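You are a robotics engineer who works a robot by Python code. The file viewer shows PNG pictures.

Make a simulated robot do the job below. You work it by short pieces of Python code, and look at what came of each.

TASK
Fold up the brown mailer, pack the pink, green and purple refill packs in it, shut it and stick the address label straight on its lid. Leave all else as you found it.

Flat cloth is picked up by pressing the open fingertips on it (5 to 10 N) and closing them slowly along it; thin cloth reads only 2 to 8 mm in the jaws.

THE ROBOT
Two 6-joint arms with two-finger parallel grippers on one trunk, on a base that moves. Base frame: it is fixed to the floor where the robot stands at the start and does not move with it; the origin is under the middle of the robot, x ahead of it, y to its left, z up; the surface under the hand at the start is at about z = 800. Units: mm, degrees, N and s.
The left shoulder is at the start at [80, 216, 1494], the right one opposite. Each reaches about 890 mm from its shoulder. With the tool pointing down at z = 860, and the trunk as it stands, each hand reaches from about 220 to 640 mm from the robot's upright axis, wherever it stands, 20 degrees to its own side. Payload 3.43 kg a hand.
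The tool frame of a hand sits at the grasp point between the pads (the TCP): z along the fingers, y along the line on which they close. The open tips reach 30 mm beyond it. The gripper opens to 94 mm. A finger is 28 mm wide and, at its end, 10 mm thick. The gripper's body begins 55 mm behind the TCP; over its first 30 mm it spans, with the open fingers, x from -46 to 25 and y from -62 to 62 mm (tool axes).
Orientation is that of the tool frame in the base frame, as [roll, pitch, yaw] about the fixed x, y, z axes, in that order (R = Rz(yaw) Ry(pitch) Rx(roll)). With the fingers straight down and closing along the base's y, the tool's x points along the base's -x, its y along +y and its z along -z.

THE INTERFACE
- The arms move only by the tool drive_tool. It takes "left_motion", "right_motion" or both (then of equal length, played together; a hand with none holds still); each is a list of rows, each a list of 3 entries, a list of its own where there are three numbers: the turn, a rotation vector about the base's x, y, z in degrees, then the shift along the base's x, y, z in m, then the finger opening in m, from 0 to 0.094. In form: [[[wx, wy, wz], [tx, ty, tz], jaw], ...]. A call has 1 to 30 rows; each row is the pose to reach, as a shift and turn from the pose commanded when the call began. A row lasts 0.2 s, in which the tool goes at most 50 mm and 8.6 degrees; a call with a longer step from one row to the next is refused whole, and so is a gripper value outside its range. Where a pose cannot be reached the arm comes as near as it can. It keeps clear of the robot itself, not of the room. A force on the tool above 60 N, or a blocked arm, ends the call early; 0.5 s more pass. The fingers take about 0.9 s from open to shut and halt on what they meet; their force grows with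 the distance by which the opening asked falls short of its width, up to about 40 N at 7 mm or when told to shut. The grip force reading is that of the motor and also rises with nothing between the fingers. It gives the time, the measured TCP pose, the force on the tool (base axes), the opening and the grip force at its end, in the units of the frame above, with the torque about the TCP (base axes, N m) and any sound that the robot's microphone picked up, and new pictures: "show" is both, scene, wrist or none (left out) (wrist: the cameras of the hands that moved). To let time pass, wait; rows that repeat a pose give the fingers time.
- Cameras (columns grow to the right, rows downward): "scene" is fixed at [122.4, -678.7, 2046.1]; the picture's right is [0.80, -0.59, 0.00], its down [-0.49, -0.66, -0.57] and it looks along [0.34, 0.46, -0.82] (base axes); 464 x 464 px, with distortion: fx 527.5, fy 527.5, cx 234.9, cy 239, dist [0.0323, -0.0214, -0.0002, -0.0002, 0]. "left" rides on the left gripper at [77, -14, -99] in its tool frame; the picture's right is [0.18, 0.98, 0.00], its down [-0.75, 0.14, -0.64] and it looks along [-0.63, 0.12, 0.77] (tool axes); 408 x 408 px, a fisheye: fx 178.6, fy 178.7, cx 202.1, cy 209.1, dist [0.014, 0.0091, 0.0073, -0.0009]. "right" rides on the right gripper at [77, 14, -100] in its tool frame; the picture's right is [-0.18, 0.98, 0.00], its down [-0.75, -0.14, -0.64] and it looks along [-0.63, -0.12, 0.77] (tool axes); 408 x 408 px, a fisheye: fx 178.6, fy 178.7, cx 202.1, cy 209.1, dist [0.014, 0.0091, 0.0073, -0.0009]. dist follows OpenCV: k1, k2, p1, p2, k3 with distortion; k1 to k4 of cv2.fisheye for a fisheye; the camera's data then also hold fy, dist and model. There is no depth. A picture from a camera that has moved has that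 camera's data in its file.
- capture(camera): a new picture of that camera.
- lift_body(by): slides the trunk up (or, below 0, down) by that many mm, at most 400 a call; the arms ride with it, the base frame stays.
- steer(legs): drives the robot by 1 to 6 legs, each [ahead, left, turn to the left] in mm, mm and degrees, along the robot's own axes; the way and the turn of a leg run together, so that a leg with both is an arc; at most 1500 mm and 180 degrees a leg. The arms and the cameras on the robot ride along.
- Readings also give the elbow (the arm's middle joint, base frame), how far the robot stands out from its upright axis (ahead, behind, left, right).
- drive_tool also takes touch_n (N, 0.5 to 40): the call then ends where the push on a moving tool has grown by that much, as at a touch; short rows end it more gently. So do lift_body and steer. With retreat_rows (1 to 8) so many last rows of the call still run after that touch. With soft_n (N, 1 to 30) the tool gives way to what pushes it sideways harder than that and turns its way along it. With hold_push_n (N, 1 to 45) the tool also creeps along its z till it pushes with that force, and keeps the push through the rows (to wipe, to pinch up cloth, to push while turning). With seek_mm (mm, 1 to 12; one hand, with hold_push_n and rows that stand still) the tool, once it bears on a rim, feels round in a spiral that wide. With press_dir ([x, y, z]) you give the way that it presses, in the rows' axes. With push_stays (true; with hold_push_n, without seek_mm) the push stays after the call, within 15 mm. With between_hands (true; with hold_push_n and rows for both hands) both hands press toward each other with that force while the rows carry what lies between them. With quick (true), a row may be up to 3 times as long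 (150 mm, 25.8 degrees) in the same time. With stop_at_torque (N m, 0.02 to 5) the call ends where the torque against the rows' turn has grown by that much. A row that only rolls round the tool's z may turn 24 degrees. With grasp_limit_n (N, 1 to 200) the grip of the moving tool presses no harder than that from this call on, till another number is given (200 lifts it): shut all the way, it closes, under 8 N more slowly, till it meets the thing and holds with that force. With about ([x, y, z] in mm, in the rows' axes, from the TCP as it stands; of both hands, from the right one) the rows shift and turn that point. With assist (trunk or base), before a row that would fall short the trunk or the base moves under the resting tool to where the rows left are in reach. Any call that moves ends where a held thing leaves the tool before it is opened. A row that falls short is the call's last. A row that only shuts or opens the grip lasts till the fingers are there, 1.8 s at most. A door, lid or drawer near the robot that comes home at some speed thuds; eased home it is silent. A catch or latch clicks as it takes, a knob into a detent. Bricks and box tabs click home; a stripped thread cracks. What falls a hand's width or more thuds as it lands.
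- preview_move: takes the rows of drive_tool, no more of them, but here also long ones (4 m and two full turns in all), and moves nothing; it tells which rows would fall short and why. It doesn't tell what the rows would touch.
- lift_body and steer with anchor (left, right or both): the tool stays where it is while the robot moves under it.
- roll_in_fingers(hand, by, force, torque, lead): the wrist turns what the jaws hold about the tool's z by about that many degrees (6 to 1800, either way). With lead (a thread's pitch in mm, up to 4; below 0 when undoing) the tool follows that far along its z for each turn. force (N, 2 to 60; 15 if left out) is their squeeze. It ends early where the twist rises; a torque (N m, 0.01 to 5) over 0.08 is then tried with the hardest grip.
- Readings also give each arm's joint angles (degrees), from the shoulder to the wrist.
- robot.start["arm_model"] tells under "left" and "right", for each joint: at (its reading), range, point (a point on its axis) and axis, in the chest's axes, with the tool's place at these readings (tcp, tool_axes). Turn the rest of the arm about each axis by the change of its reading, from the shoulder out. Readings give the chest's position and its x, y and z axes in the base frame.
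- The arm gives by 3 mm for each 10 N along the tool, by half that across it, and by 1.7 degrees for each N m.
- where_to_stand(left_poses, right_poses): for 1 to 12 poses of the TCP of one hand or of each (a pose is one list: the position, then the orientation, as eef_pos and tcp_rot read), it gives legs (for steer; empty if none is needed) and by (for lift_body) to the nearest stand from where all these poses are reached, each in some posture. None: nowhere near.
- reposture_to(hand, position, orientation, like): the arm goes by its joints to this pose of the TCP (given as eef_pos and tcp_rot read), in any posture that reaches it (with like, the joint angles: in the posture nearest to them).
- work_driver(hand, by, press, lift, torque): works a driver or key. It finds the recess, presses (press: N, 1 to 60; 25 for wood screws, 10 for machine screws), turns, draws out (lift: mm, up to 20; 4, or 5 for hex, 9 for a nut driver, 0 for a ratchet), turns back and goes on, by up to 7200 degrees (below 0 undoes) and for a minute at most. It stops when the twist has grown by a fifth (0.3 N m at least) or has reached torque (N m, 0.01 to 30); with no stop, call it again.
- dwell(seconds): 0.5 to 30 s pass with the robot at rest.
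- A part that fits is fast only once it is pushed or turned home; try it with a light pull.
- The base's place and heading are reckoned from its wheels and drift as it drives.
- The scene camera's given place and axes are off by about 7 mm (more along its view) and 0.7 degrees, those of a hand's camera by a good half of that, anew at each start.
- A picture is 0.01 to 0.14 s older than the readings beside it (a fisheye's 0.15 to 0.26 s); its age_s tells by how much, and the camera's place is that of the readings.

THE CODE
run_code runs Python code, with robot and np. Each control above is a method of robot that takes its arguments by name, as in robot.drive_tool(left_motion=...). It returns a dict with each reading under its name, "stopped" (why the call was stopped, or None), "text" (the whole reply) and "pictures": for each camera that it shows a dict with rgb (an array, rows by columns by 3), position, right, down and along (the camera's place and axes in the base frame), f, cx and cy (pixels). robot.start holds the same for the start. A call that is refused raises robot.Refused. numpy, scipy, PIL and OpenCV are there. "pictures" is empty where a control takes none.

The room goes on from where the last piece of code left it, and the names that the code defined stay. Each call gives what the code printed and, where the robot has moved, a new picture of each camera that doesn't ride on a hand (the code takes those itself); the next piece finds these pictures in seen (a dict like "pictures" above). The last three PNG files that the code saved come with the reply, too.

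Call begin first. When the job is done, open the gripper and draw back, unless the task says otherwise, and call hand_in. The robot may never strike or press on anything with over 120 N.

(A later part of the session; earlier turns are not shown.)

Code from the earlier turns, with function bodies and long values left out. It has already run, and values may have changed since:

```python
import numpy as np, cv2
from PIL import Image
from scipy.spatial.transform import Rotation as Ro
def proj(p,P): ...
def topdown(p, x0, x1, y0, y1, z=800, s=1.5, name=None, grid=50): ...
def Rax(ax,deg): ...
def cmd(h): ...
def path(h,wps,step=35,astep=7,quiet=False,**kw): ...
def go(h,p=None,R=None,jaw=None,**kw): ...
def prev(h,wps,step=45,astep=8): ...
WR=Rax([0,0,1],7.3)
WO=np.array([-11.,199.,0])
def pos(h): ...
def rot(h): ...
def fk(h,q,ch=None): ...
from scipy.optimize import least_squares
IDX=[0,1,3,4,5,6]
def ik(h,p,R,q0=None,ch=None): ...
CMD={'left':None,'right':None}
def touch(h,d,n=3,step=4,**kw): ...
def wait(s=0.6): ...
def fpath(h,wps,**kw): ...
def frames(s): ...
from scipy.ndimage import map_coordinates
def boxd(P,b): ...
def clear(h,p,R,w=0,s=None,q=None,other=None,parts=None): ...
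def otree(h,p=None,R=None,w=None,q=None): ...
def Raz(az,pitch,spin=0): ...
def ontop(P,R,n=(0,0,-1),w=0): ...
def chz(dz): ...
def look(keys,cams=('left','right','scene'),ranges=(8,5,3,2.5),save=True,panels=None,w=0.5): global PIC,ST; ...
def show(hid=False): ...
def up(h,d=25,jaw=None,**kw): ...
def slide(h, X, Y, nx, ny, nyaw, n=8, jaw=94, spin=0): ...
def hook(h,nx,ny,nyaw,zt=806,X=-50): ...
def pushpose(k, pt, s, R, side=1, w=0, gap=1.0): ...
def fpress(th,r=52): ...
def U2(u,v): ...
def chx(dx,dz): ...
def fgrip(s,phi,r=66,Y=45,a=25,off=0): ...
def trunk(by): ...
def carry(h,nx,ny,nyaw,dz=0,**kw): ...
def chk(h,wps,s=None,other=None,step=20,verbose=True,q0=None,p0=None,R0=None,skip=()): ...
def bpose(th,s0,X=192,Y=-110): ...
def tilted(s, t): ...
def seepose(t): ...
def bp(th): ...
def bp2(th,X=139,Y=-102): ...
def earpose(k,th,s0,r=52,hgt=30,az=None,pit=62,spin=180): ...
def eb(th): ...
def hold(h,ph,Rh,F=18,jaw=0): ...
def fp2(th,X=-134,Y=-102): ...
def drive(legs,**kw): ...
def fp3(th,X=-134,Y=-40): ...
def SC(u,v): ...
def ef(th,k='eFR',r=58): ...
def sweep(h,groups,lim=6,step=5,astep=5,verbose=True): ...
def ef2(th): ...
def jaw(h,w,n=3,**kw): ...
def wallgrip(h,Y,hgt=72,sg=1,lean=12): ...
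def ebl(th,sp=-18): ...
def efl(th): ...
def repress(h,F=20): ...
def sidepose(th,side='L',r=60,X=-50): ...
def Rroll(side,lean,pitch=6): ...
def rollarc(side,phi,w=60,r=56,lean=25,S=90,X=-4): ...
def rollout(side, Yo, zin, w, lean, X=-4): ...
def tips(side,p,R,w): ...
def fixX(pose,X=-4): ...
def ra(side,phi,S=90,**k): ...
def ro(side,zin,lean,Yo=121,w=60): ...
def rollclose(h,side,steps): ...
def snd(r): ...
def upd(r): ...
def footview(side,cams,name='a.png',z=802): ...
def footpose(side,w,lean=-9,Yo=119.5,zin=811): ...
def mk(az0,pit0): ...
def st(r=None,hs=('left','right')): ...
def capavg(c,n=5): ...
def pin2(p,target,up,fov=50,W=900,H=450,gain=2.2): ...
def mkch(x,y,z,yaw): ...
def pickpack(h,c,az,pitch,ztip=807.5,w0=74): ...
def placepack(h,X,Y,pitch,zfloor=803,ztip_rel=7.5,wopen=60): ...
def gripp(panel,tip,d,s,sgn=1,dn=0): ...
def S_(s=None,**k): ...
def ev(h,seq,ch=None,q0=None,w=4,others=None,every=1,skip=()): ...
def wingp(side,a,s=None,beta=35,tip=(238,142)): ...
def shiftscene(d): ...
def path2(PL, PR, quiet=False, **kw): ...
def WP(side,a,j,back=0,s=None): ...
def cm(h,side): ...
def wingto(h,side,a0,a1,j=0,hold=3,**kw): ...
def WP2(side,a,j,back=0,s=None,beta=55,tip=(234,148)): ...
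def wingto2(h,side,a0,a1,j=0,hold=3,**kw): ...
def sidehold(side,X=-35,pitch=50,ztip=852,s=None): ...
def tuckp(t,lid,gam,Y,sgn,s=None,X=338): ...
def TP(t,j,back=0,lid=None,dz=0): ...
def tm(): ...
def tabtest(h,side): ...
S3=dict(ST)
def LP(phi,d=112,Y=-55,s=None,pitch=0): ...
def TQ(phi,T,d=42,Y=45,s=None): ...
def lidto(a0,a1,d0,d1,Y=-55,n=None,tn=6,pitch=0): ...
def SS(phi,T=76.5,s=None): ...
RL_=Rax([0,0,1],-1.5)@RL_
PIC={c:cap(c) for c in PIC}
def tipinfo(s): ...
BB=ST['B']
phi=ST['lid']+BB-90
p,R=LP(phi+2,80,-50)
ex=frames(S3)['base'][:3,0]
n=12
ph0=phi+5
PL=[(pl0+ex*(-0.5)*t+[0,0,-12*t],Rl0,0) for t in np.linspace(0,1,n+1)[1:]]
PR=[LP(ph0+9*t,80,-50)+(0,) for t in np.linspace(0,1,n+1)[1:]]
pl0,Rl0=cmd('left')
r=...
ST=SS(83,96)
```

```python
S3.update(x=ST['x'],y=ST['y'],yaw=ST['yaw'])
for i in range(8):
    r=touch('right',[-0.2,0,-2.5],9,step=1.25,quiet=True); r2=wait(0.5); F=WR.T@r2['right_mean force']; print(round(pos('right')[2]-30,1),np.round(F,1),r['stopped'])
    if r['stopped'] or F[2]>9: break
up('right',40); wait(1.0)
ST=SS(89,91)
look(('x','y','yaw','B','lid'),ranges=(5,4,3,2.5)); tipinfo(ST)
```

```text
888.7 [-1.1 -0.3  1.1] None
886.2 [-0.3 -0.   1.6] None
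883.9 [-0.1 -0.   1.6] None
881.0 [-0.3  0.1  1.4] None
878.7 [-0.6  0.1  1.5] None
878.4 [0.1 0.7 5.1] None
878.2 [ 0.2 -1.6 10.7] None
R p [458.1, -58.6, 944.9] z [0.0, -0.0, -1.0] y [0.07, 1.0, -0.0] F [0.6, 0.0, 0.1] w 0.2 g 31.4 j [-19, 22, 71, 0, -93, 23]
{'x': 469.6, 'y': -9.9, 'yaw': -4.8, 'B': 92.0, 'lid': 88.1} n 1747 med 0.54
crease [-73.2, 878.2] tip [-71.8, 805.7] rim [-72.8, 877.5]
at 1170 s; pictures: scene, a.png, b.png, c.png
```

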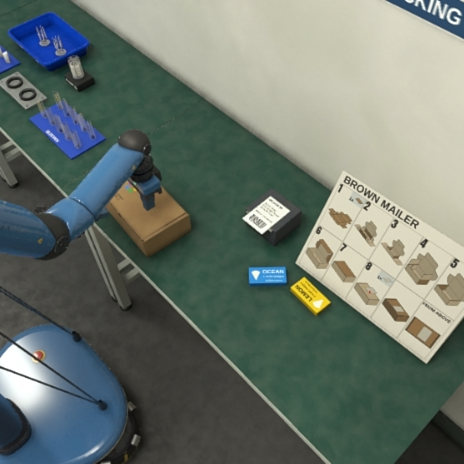

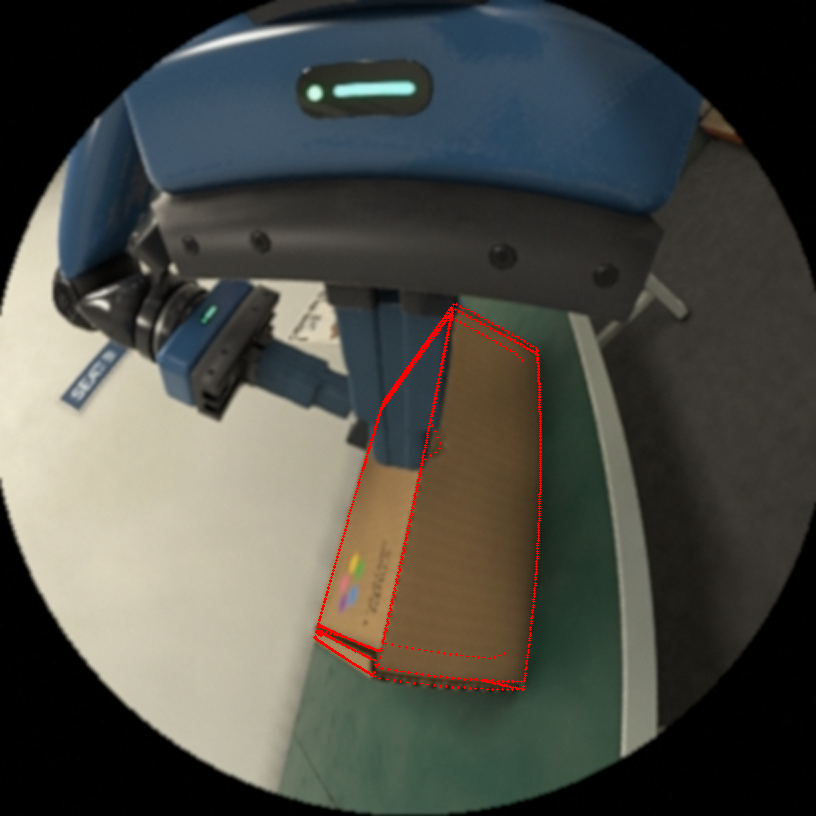

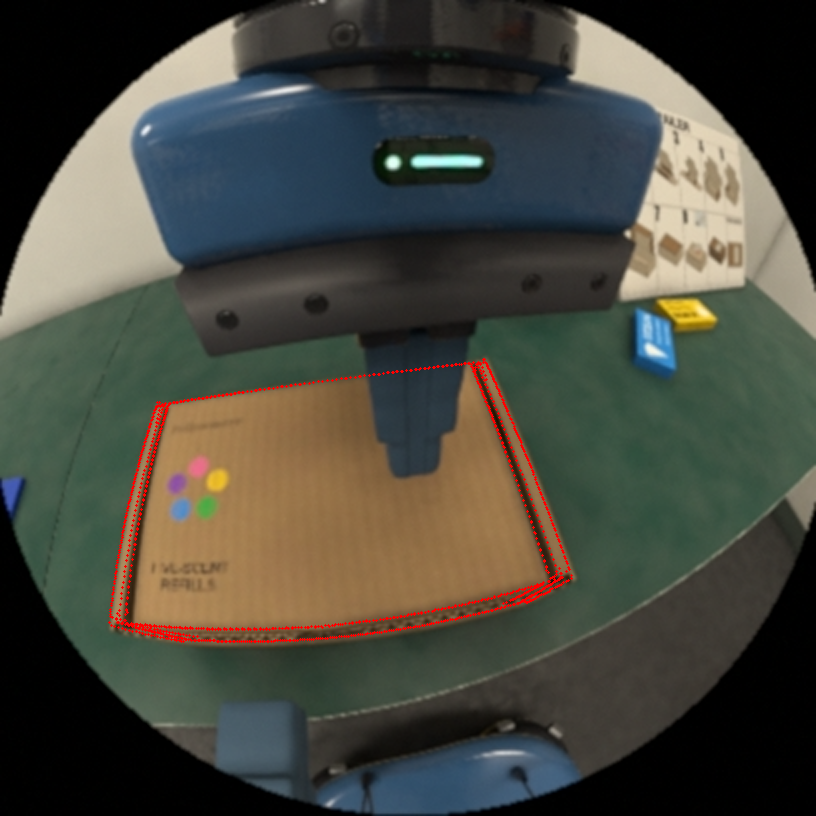

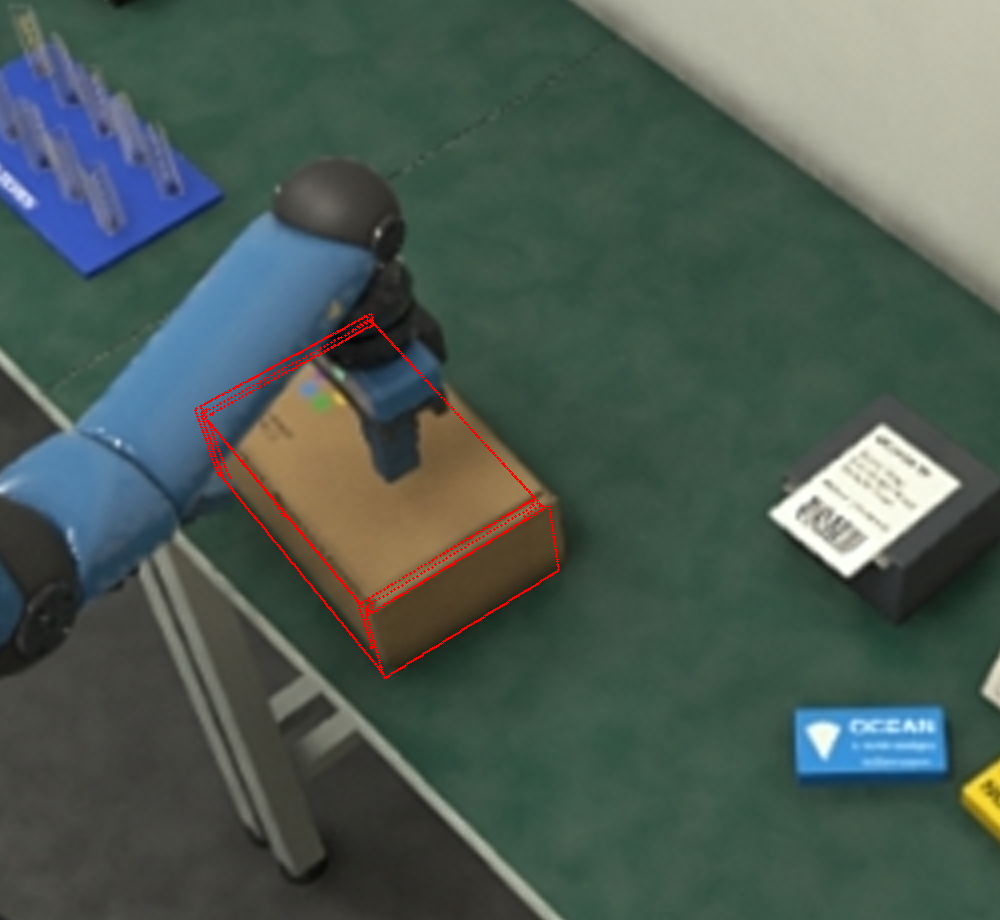

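```python
SB=dict(ST); PIC0=dict(PIC)
fpath('left',[([320,90,960],RL_,0),([350,200,1000],Raz(0,40),0)],step=25,astep=6)
fpath('right',[([460,-70,1000],Raz(0,5),0),([480,-270,1000],Raz(0,30),0)],step=25,astep=6)
def Rlab(az,dip,side):  # closing axis vertical; side=+1 camera on the left
    for sp in (90,-90):
        R=Raz(az,90-dip,sp)
        if R[1,0]*side>0: return R
for cx,cy,cz in ((-85,0,1380),(-50,0,1400),(-40,-60,1420),(-40,-60,1380)):
  for side in (1,-1):
    ch=mkch(cx,cy,cz,0); print((cx,cy,cz),side); q=[0,20,0,30,0,40,90*side]
    o=[]
    for nm,P,R in (('lab',[630,-275,876],Rlab(0,0,side)),('out',[500,-275,900],Rlab(0,0,side)),('mid',[420,-170,930],Rlab(0,0,side)),('box',[395,-30,930],Rlab(-5,0,side)),('boxd',[395,-30,897],Rlab(-5,10,side)),('away',[330,-25,897],Rlab(-5,10,side))):
        q,e=ik('right',np.array(P,float),R,q0=q,ch=ch); o.append((nm,np.round(q[IDX]).astype(int).tolist(),round(e)))
    print('  ',o)
  print('   left',[ (np.round(q[IDX]).astype(int).tolist(),round(e)) for q,e in (ik('left',np.array(P,float),Raz(0,0),q0=[0,20,0,70,0,-90,0],ch=ch) for P in ([520,-60,910],[420,0,910],[470,-20,990]))])
```

```text
L p [348.8, 201.5, 1001.3] z [0.64, -0.0, -0.77] y [0.0, 1.0, -0.0] F [0.9, -0.0, 0.3] w 0.2 g 31.0 j [-3, -21, 121, -2, -60, 4]
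R p [479.3, -269.6, 998.6] z [0.5, 0.01, -0.87] y [-0.0, 1.0, 0.0] F [-0.6, 0.3, 0.0] w 0.2 g 30.8 j [8, 5, 99, 4, -74, -8]
(-85, 0, 1380) 1
   [('lab', [8, 22, 39, -16, 29, 104], 0), ('out', [11, -5, 80, -38, 18, 127], 0), ('mid', [-12, -19, 98, 48, 16, 43], 0), ('box', [-46, -10, 91, 83, 52, 12], 0), ('boxd', [-46, -10, 91, 96, 50, 3], 0), ('away', [-57, -15, 96, 96, 61, 5], 0)]
(-85, 0, 1380) -1
   [('lab', [8, 22, 39, -16, 29, -76], 0), ('out', [11, -5, 80, -38, 18, -53], 0), ('mid', [-12, -19, 98, 48, 16, -137], 0), ('box', [-46, -10, 91, 83, 52, -168], 0), ('boxd', [-46, -9, 89, 92, 50, -172], 7), ('away', [-57, -15, 95, 94, 61, -172], 5)]
   left [([-28, 43, 49, 0, -92, 28], 0), ([-27, 21, 87, 0, -108, 27], 0), ([-26, 33, 82, 0, -115, 26], 0)]
(-50, 0, 1400) 1
   [('lab', [9, 17, 43, -17, 31, 105], 0), ('out', [13, -9, 80, -35, 22, 123], 0), ('mid', [-14, -23, 97, 42, 21, 49], 0), ('box', [-52, -12, 89, 81, 58, 16], 0), ('boxd', [-51, -12, 90, 93, 55, 8], 0), ('away', [-65, -17, 93, 95, 68, 11], 0)]
(-50, 0, 1400) -1
   [('lab', [9, 17, 44, -17, 31, -75], 0), ('out', [13, -9, 80, -35, 22, -57], 0), ('mid', [-14, -23, 97, 42, 21, -131], 0), ('box', [-52, -12, 89, 82, 58, -164], 0), ('boxd', [-51, -12, 90, 93, 55, -172], 0), ('away', [-65, -17, 93, 96, 68, -169], 0)]
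   left [([-29, 36, 58, 0, -94, 29], 0), ([-29, 15, 91, 0, -107, 29], 0), ([-28, 27, 88, 0, -115, 28], 1)]
(-40, -60, 1420) 1
   [('lab', [0, 17, 38, 0, 34, 90], 0), ('out', [0, -10, 77, 0, 23, 90], 0), ('mid', [-31, -19, 91, 62, 36, 33], 0), ('box', [-60, -4, 78, 82, 66, 18], 0), ('boxd', [-60, -4, 78, 93, 63, 13], 0), ('away', [-72, -8, 82, 96, 74, 14], 0)]
(-40, -60, 1420) -1
   [('lab', [0, 17, 38, 0, 34, -90], 0), ('out', [0, -10, 77, 0, 23, -90], 0), ('mid', [-31, -19, 91, 62, 36, -147], 0), ('box', [-60, -4, 78, 83, 66, -162], 0), ('boxd', [-60, -4, 78, 93, 63, -167], 0), ('away', [-72, -8, 82, 96, 74, -166], 0)]
   left [([-24, 29, 67, 0, -96, 24], 0), ([-22, 9, 96, 0, -105, 22], 0), ([-22, 20, 95, 0, -115, 22], 0)]
(-40, -60, 1380) 1
   [('lab', [0, 11, 56, 0, 22, 90], 0), ('out', [0, -12, 87, 1, 15, 89], 0), ('mid', [-31, -22, 100, 72, 33, 22], 0), ('box', [-60, -6, 88, 86, 65, 10], 0), ('boxd', [-60, -6, 88, 97, 64, 5], 0), ('away', [-72, -10, 91, 98, 75, 6], 0)]
(-40, -60, 1380) -1
   [('lab', [0, 11, 56, 0, 22, -90], 0), ('out', [0, -12, 87, 1, 15, -91], 0), ('mid', [-31, -22, 100, 72, 33, -159], 0), ('box', [-60, -7, 88, 86, 65, -170], 0), ('boxd', [-60, -6, 86, 95, 64, -172], 6), ('away', [-72, -10, 91, 97, 75, -172], 3)]
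   left [([-24, 29, 74, 0, -103, 24], 0), ([-22, 11, 101, 0, -112, 22], 0), ([-22, 20, 101, 0, -115, 22], 21)]
at 1178 s; pictures: scene
```

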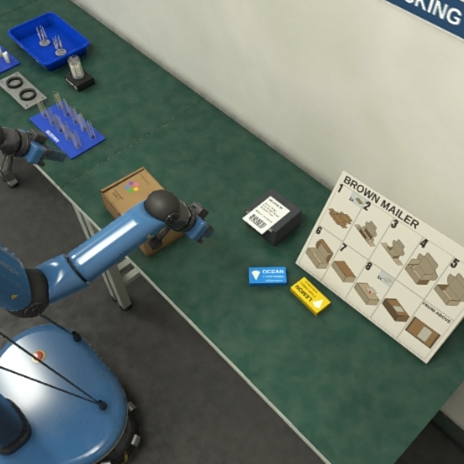

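```python
trunk(-100)
VL=[]
for P,R in (([600,-275,960],Raz(0,32)),([660,-275,965],Raz(0,30)),([620,-350,950],Raz(35,35)),([615,-210,950],Raz(-35,35))):
    wp=[(P,R,94)]; t=prev('right',wp)
    if 'every' not in t: print(t); continue
    path('right',wp,step=20,astep=6); wait(0.6); v=capavg('right',3); v['rgb']=v['rgb'].astype(np.uint8); VL.append(v)
Image.fromarray(np.vstack([np.hstack([topdown(v,620,800,-350,-210,875,3.5,grid=20) for v in VL[i:i+2]]) for i in (0,2)])).save('a.png')
Image.fromarray(np.vstack([np.hstack([v['rgb'][::-1,::-1] for v in VL[i:i+2]]) for i in (0,2)])).resize((1224,1224),Image.BICUBIC).save('b.png')
```

```text
L p [349.2, 199.2, 1001.0] z [0.64, -0.0, -0.77] y [0.0, 1.0, -0.0] F [1.3, -0.1, 0.2] w 0.2 g 31.4 j [-3, -17, 137, -2, -79, 3]
R p [478.9, -269.1, 999.5] z [0.5, 0.01, -0.87] y [-0.0, 1.0, 0.0] F [-0.6, 0.4, 0.9] w 0.2 g 30.6 j [8, 10, 112, 4, -92, -7]
chest [ -85.   -2. 1392.]
R p [602.0, -275.7, 957.7] z [0.53, -0.0, -0.85] y [0.01, 1.0, 0.0] F [-0.9, 0.0, 0.1] w 93.7 g 0.1 j [6, 25, 81, 4, -75, -6]
R p [660.3, -274.9, 962.9] z [0.5, -0.0, -0.87] y [0.0, 1.0, -0.0] F [-0.2, 0.1, 0.2] w 93.7 g 0.2 j [6, 37, 63, 3, -70, -6]
R p [621.5, -349.6, 949.0] z [0.47, 0.33, -0.82] y [-0.57, 0.82, 0.0] F [-0.5, 0.1, 0.0] w 93.7 g 0.1 j [20, 37, 59, 29, -76, -58]
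R p [616.4, -208.9, 950.0] z [0.47, -0.33, -0.82] y [0.58, 0.82, 0.0] F [-0.4, -0.0, 0.3] w 93.7 g 0.1 j [-8, 30, 71, -24, -75, 45]
at 1190 s; pictures: scene, a.png, b.png
```

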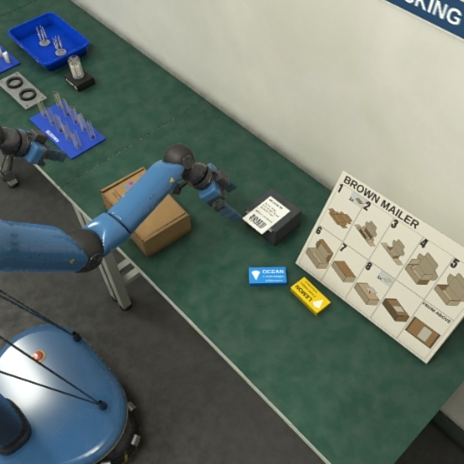

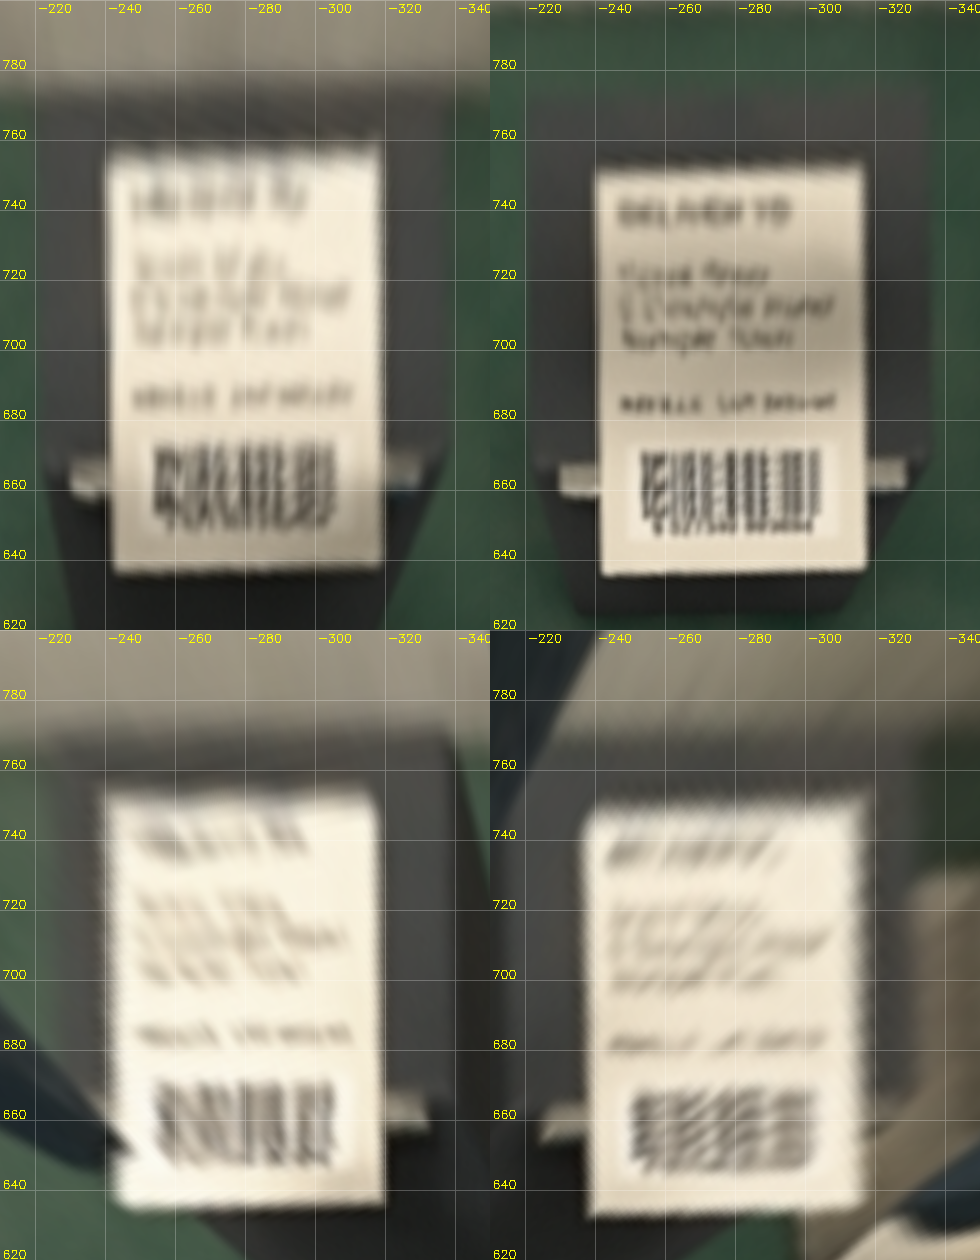

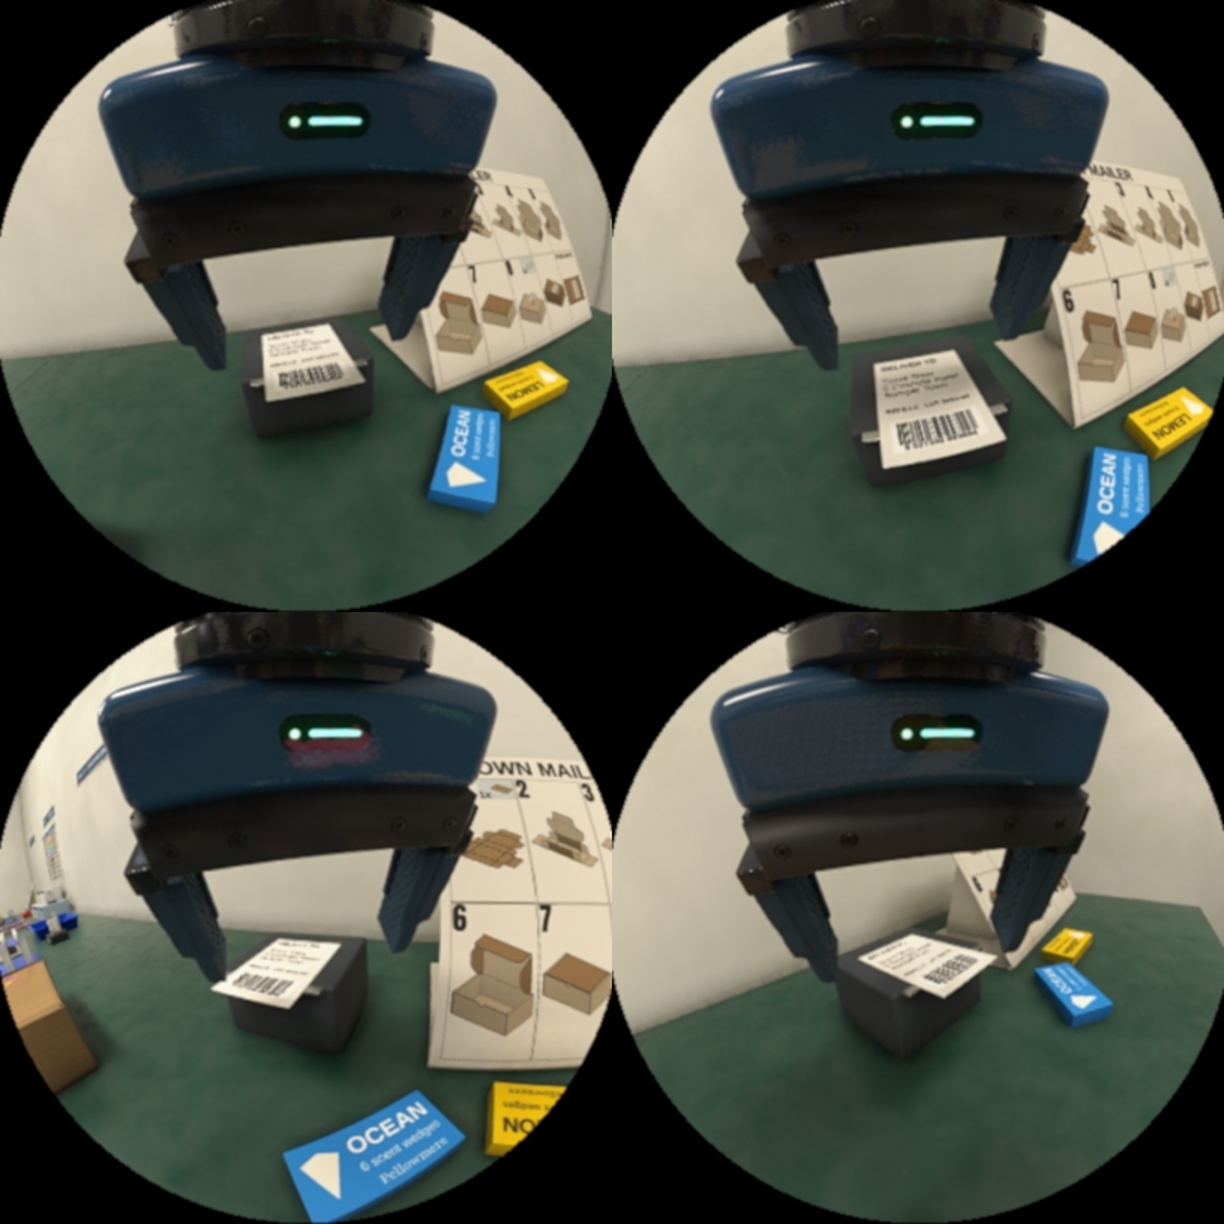

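```python
def labT(L): return Rax([0,0,1],L['yaw'])@Rax([0,1,0],L['pitch'])@Rax([1,0,0],L['roll']),np.array([L['x'],L['y'],L['z']])
def labpts(L,d=0):
    R,c=labT(L); a,b=L['a']/2,L['b']/2; t=np.linspace(-.88,.88,24)
    P=np.vstack([np.c_[t*a+d,0*t+b],np.c_[t*a+d,0*t-b],np.c_[0*t+a,t*b+d],np.c_[0*t-a,t*b+d]]); N=np.repeat([[0,1],[0,-1],[1,0],[-1,0]],24,0)
    return np.c_[P,np.zeros(len(P))]@R.T+c,np.c_[N,np.zeros(len(N))]@R.T
def fitlab(ps,L,keys,ranges=(6,4,2.5),mask=None):
    L=dict(L); G=[cv2.GaussianBlur(np.asarray(p['rgb'],np.float32)[...,1:].mean(2),(0,0),0.6) for p in ps]
    for rg in ranges:
        P,N=labpts(L); P2,_=labpts(L,1); tg=[]
        for p,g in zip(ps,G):
            uv=proj(p,P); t=proj(p,P2)-uv; t/=np.linalg.norm(t,axis=1,keepdims=True)+1e-9; n=np.c_[-t[:,1],t[:,0]]; n*=np.sign(((proj(p,P+N)-uv)*n).sum(1))[:,None]
            o=np.arange(-rg,rg+.01,.1); Q=uv[:,None]+o[None,:,None]*n[:,None]; sm=lambda Q: map_coordinates(g,[Q[...,1],Q[...,0]],order=1,mode='nearest')
            d=sm(Q-n[:,None]*.8)-sm(Q+n[:,None]*.8); j=d.argmax(1); ok=(d.max(1)>10)&(j>0)&(j<len(o)-1)
            if mask is not None: ok&=mask
            tg.append((p,ok,Q[np.arange(len(P)),j],n))
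        x0=np.array([L[k] for k in keys],float)
        def f(x):
            P,_=labpts(dict(L,**dict(zip(keys,x)))); return np.concatenate([((proj(p,P[ok])-q[ok])*n[ok]).sum(1) for p,ok,q,n in tg]+[(x-x0)*0.02])
        r=least_squares(f,x0,loss='cauchy',f_scale=0.7); L.update(zip(keys,map(float,r.x)))
    print({k:round(L[k],1) for k in keys},len(r.fun),round(float(np.median(np.abs(r.fun))),2)); return L
L0=fitlab(VL,dict(x=695,y=-279,z=874,yaw=0.5,pitch=0,roll=0,a=115,b=76),('x','y','z','yaw','pitch','roll','a','b'))
R,c=labT(L0); print('near edge',c-R[:,0]*L0['a']/2)
Rl=Rlab(0.5,0,1)
q,e=ik('right',np.array([470,-290,960.]),Rlab(0.5,0,1),q0=[10,0,0,70,-30,25,120]); print(np.round(q),e)
print(WR)
```

```text
{'x': 695.3, 'y': -279.2, 'z': 873.7, 'yaw': 0.7, 'pitch': -0.4, 'roll': -0.6, 'a': 115.1, 'b': 77.1} 392 0.31
near edge [ 637.77309808 -279.84193512  873.25366641]
[ 15. -11.   0.  95. -70.  17. 159.] 6.434606329211132e-13
[[ 0.99189444 -0.12706461  0.        ]
 [ 0.12706461  0.99189444  0.        ]
 [ 0.          0.          1.        ]]
at 1190 s; pictures: none, as the robot has not moved
```

```python
def repost(h,P,R,like):
    Pb=(WR@np.array(P,float)+WO).tolist(); e=Ro.from_matrix(WR@R).as_euler('xyz',degrees=True).tolist()
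    r=upd(robot.reposture_to(hand=h,position=Pb,orientation=e,like=[float(x) for x in like])); CMD[h]=None; st(hs=(h,)); return r
ST=dict(SB)
wp=[([520,-290,980],Raz(0,35),30),([400,-340,950],Raz(-15,50,0),30),([400,-340,950],Raz(-15,50,-60 if Raz(-15,50,-60)[1,0]>0 else 60),30)]
t=prev('right',wp); print(t); q1=chk('right',wp)
Pg=np.array([420,-320,920.]); Rg=Rlab(-8,0,1)
q2,e=ik('right',Pg,Rg,q0=[15,-15,0,90,-20,25,110]); print(np.round(q1),np.round(q2),e)
for tt in np.linspace(0,1,6):
    q=q1+(q2-q1)*tt; p,R,_=fk('right',q); print(np.round(p),clear('right',p,R,30,ST,q))
if 'every' in t:
    path('right',wp,step=25,astep=6)
    repost('right',Pg,Rg,q2)
```

```text
every row is in reach
right ikerr 0.0 {'body': ('SR', 119), 'cam': ('WR', 89), 'fing': ('label', 56), 'arm': ('SR', 193)} qmin [-6, -14, 77, -21, -81, -9] qmax [18, 26, 119, 6, -56, 57]
[ 18. -14.   0. 119.   3. -56.  57.] [ 18. -16.   0.  92. -36.  17. 125.] 4.260820858507789e-13
[ 400. -340.  950.] {'body': ('table', 140), 'cam': ('SR', 151), 'fing': ('table', 109), 'arm': ('table', 255)}
[ 411. -365.  943.] {'body': ('table', 117), 'cam': ('table', 146), 'fing': ('table', 103), 'arm': ('table', 225)}
[ 419. -377.  939.] {'body': ('table', 100), 'cam': ('table', 135), 'fing': ('table', 102), 'arm': ('table', 196)}
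[ 424. -374.  936.] {'body': ('table', 86), 'cam': ('table', 128), 'fing': ('table', 101), 'arm': ('table', 170)}
[ 425. -354.  931.] {'body': ('table', 74), 'cam': ('SR', 122), 'fing': ('table', 97), 'arm': ('table', 149)}
[ 420. -320.  920.] {'body': ('table', 60), 'cam': ('SR', 102), 'fing': ('table', 89), 'arm': ('table', 134)}
R p [400.5, -340.8, 949.0] z [0.74, -0.19, -0.65] y [0.67, 0.34, 0.66] F [-0.4, -0.2, -0.3] w 29.5 g 0.0 j [18, -13, 119, 3, -56, 56]
R p [420.0, -318.9, 919.6] z [0.99, -0.14, -0.0] y [0.0, -0.0, 1.0] F [0.9, 0.5, 0.1] w 29.5 g 0.0 j [18, -16, 92, -36, 18, 125]
at 1198 s; pictures: scene
```

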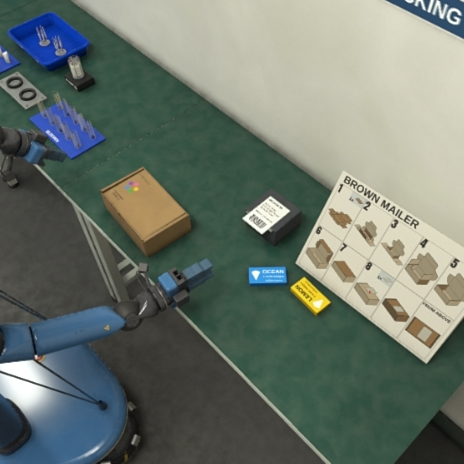

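```python
Rl=Rlab(0.7,0,1); edge=labT(L0)[1]-labT(L0)[0][:,0]*57.3
wp=[([480,-300,895],Rlab(-3,0,1),26),(edge-Rl[:,2]*75,Rl,26)]
chk('right',wp); t=prev('right',wp); print(t)
wl=[([450,50,1020],Raz(-30,35),94),([590,-190,1010],Raz(-55,35),94)]
CMD['left']=None; t2=prev('left',wl); print(t2)
if 'every' in t:
    path('right',wp,step=12,astep=3); go('right',edge-Rl[:,2]*50,Rl,26,step=5,touch_n=4)
    chk('left',wl,other=otree('right'))
    wait(0.6); v=capavg('right',3); v['rgb']=v['rgb'].astype(np.uint8)
    im=cv2.resize(v['rgb'],None,fx=3,fy=3,interpolation=cv2.INTER_CUBIC)
    for u in proj(v,labpts(L0)[0]): cv2.circle(im,tuple(np.round(u*3+1).astype(int).tolist()),1,(255,0,0),-1)
    Image.fromarray(np.rot90(im,1)).save('b.png')
```

```text
right ikerr 0.0 {'body': ('table', 13), 'cam': ('SR', 53), 'fing': ('table', 44), 'arm': ('table', 29)} qmin [10, -14, 55, -35, 18, 112] qmax [17, 10, 89, -24, 27, 123]
every row is in reach
every row is in reach
R p [563.2, -280.4, 873.3] z [1.0, 0.01, 0.0] y [-0.0, 0.0, 1.0] F [-0.2, 0.4, 0.7] w 25.4 g 0.1 j [10, 10, 55, -24, 27, 112]
R p [587.7, -280.0, 873.0] z [1.0, 0.01, 0.0] y [-0.0, 0.0, 1.0] F [-0.1, -0.2, -0.2] w 25.4 g 0.1 j [9, 15, 48, -21, 29, 108]
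left ikerr 0.0 {'body': ('hand', 131), 'cam': ('hand', 140), 'fing': ('hand', 54), 'arm': ('T', 228)} qmin [-30, -15, 51, -1, -90, -27] qmax [-5, 47, 135, 15, -66, 2]
at 1203 s; pictures: scene, b.png
```

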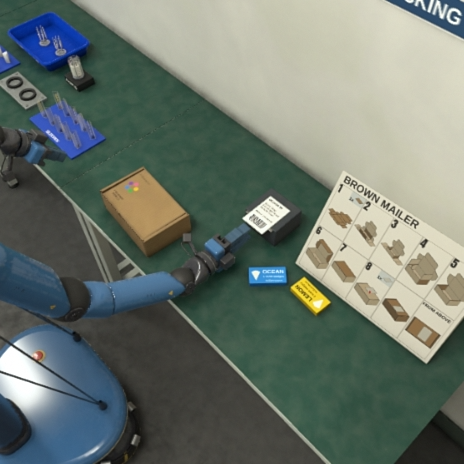

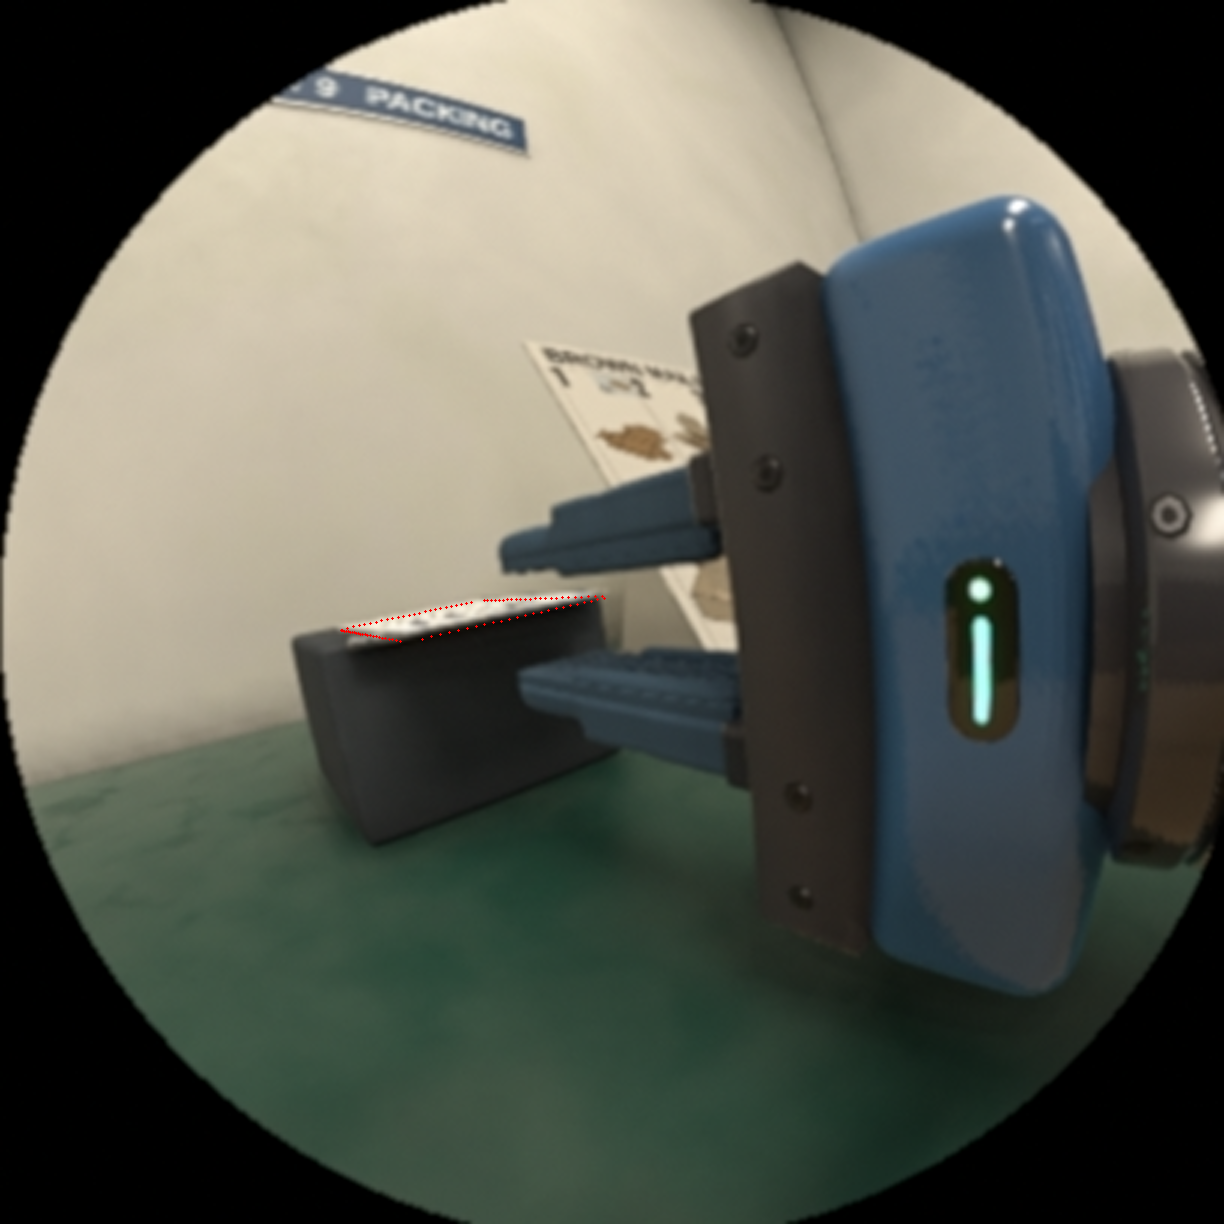

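```python
path('left',wl,step=25,astep=6)
r=go('right',edge-Rl[:,2]*15,Rl,26,step=3,touch_n=3)
def shot2(name='b.png'):
    wait(0.6); vs={}
    for c in ('left','right','scene'):
        v=capavg(c,2); v['rgb']=v['rgb'].astype(np.uint8); vs[c]=v
    tgt=pos('right')+rot('right')[:,2]*60
    a=pin2(vs['left'],tgt,np.array([0,0,1.]),70,700,600,1.0); b=pin2(vs['right'],tgt,np.array([0,0,1.]),70,700,600,1.0)
    Image.fromarray(np.hstack([a,b])).save(name); return vs
vs=shot2('a.png')
if not r['stopped']:
    r=path('right',[(None,None,12)]*3+[(None,None,0)]*5)
    vs=shot2('b.png'); st()
```

```text
L p [589.0, -189.1, 1009.1] z [0.33, -0.47, -0.82] y [0.82, 0.57, 0.0] F [-0.1, 0.2, -0.1] w 94.1 g 0.1 j [-30, 47, 51, 15, -66, -27]
R p [624.3, -281.4, 873.6] z [1.0, 0.01, 0.0] y [-0.0, 0.0, 1.0] F [-0.1, 0.0, -0.1] w 25.4 g 0.0 j [9, 24, 33, -17, 34, 104]
R p [624.5, -280.7, 874.5] z [1.0, 0.01, 0.0] y [-0.0, 0.0, 1.0] F [-0.2, -0.3, 3.1] w 0.1 g 37.2 j [9, 24, 33, -17, 34, 104]
L p [589.8, -188.4, 1009.8] z [0.33, -0.47, -0.82] y [0.82, 0.57, 0.0] F [0.0, 0.0, 0.5] w 94.1 g 0.0 j [-30, 47, 51, 15, -66, -27]
R p [624.5, -280.7, 874.5] z [1.0, 0.01, 0.0] y [-0.0, 0.0, 1.0] F [0.1, 0.4, 4.3] w 0.1 g 36.9 j [9, 24, 33, -17, 34, 104]
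at 1214 s; pictures: scene, a.png, b.png
```

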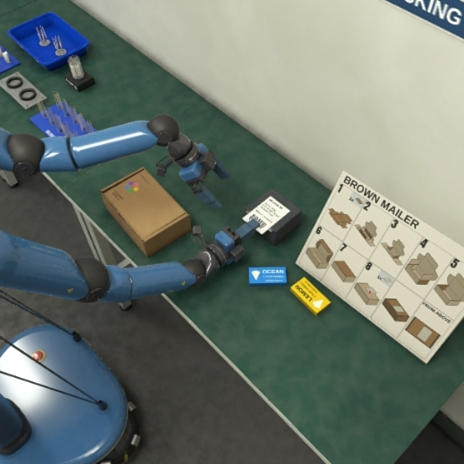

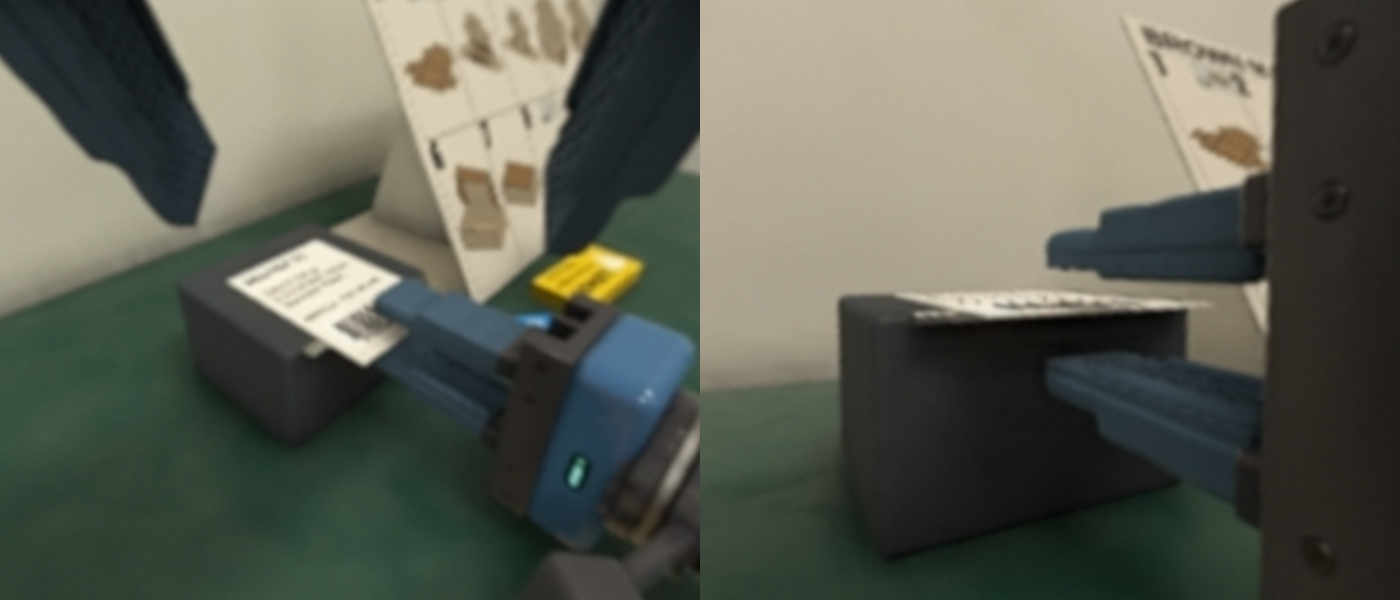

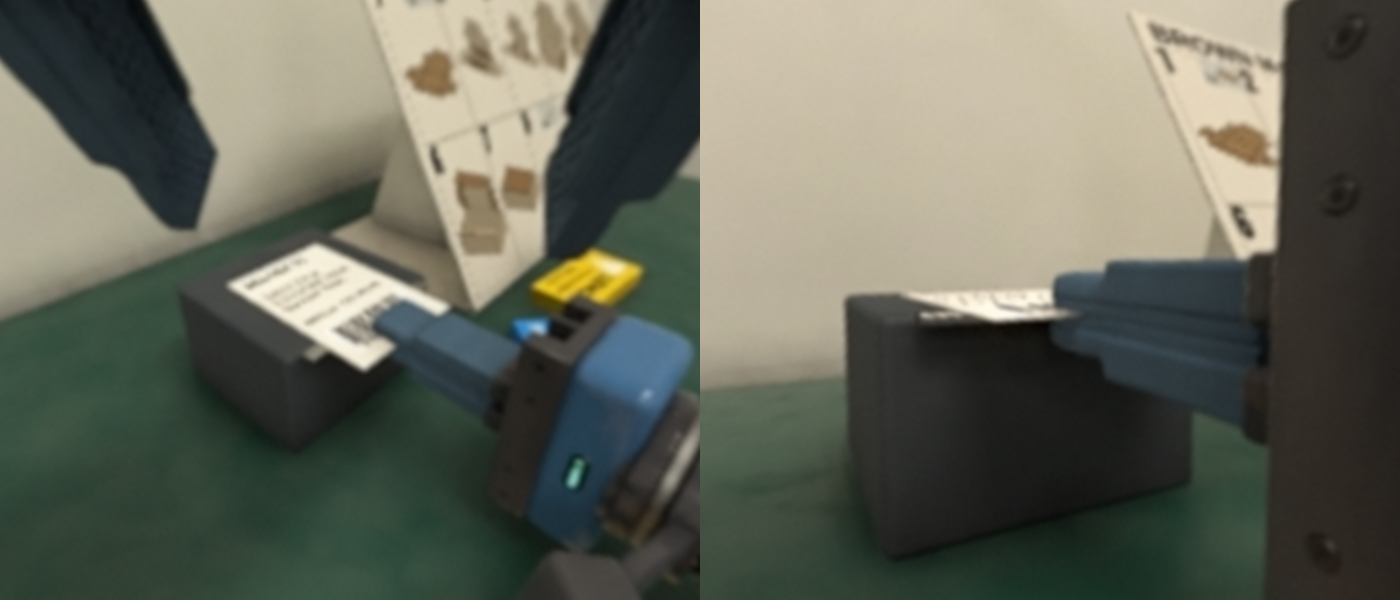

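```python
for d in ([0,0,2],[-0.5,0,2],[-0.5,0,2],[-1,0,3],[-1,0,3]):
    r=touch('right',d,8,step=1,quiet=True); r2=wait(0.5); F=WR.T@r2['right_mean force']; print(np.round(pos('right'),1),np.round(F,1),r2['right_wrist_torque'],r['stopped'])
    if r['stopped'] or np.linalg.norm(F)>10: break
vs=shot2('b.png')
```

```text
[ 622.3 -280.5  875.4] [0.3 0.  0.3] [-0.01, 0.04, 0.02] None
[ 622.8 -281.5  877.5] [ 0.2  0.  -0.2] [-0.02, 0.01, 0.02] None
[ 622.3 -281.3  879.2] [ 0.1  0.  -0.4] [0.0, 0.01, -0.02] None
[ 621.4 -280.8  882.9] [-0.3  0.1 -0.2] [-0.02, -0.01, -0.02] None
[ 620.  -280.4  884.2] [-0.1 -0.4 -0.1] [0.0, -0.01, 0.0] None
at 1223 s; pictures: scene, b.png
```

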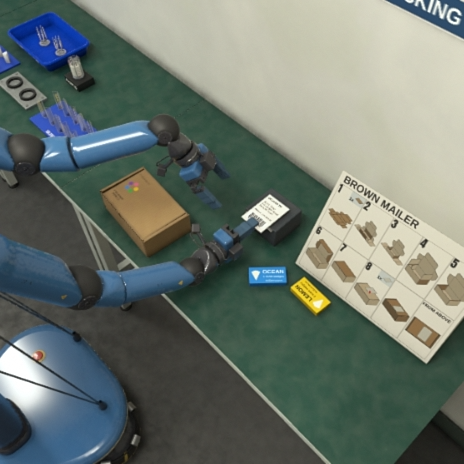

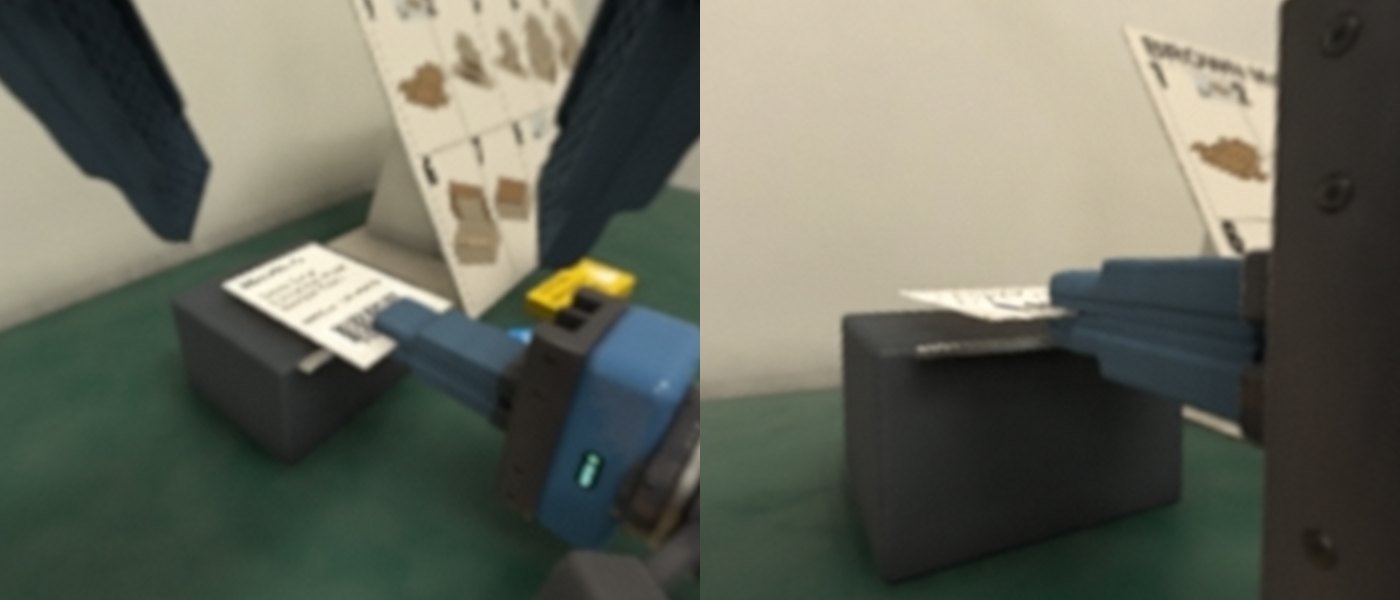

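```python
go('right',pos('right')+[-20,0,25],None,0,step=8,touch_n=6)
wl=[([560,-30,1030],Raz(-15,25),94)]
print(prev('left',wl)); path('left',wl,step=25,astep=6)
Rb=Rlab(SB['yaw'],0,1)
wp=[([470,-270,925],Rlab(0,0,1),0),([410,-170,935],Rlab(-2,0,1),0),([398,-28,930],Rb,0)]
chk('right',wp,other=otree('left')); t=prev('right',wp); print(t)
if 'every' in t:
    path('right',wp,step=12,astep=3)
    vs=shot2('b.png')
    topdown(vs['left'],370,570,-150,130,879,3.5,'a.png',grid=20)
```

```text
R p [600.8, -282.2, 909.7] z [1.0, 0.01, -0.0] y [0.0, 0.0, 1.0] F [-0.2, -0.4, -0.3] w 0.1 g 37.2 j [9, 13, 58, -28, 21, 116]
every row is in reach
L p [560.4, -28.6, 1029.3] z [0.41, -0.11, -0.91] y [0.26, 0.97, 0.0] F [-0.0, 0.5, 0.5] w 94.1 g 0.0 j [-24, 33, 84, -4, -92, 8]
right ikerr 0.0 {'body': ('SR', 31), 'cam': ('SR', 52), 'fing': ('label', 34), 'arm': ('table', 68)} qmin [-46, -19, 63, -42, 12, 14] qmax [11, 9, 97, 81, 52, 130]
every row is in reach
R p [398.5, -27.4, 930.4] z [1.0, -0.08, 0.01] y [-0.01, 0.0, 1.0] F [0.0, -0.6, 0.6] w 0.1 g 37.6 j [-46, -9, 87, 80, 52, 15]
at 1234 s; pictures: scene, b.png, a.png
```

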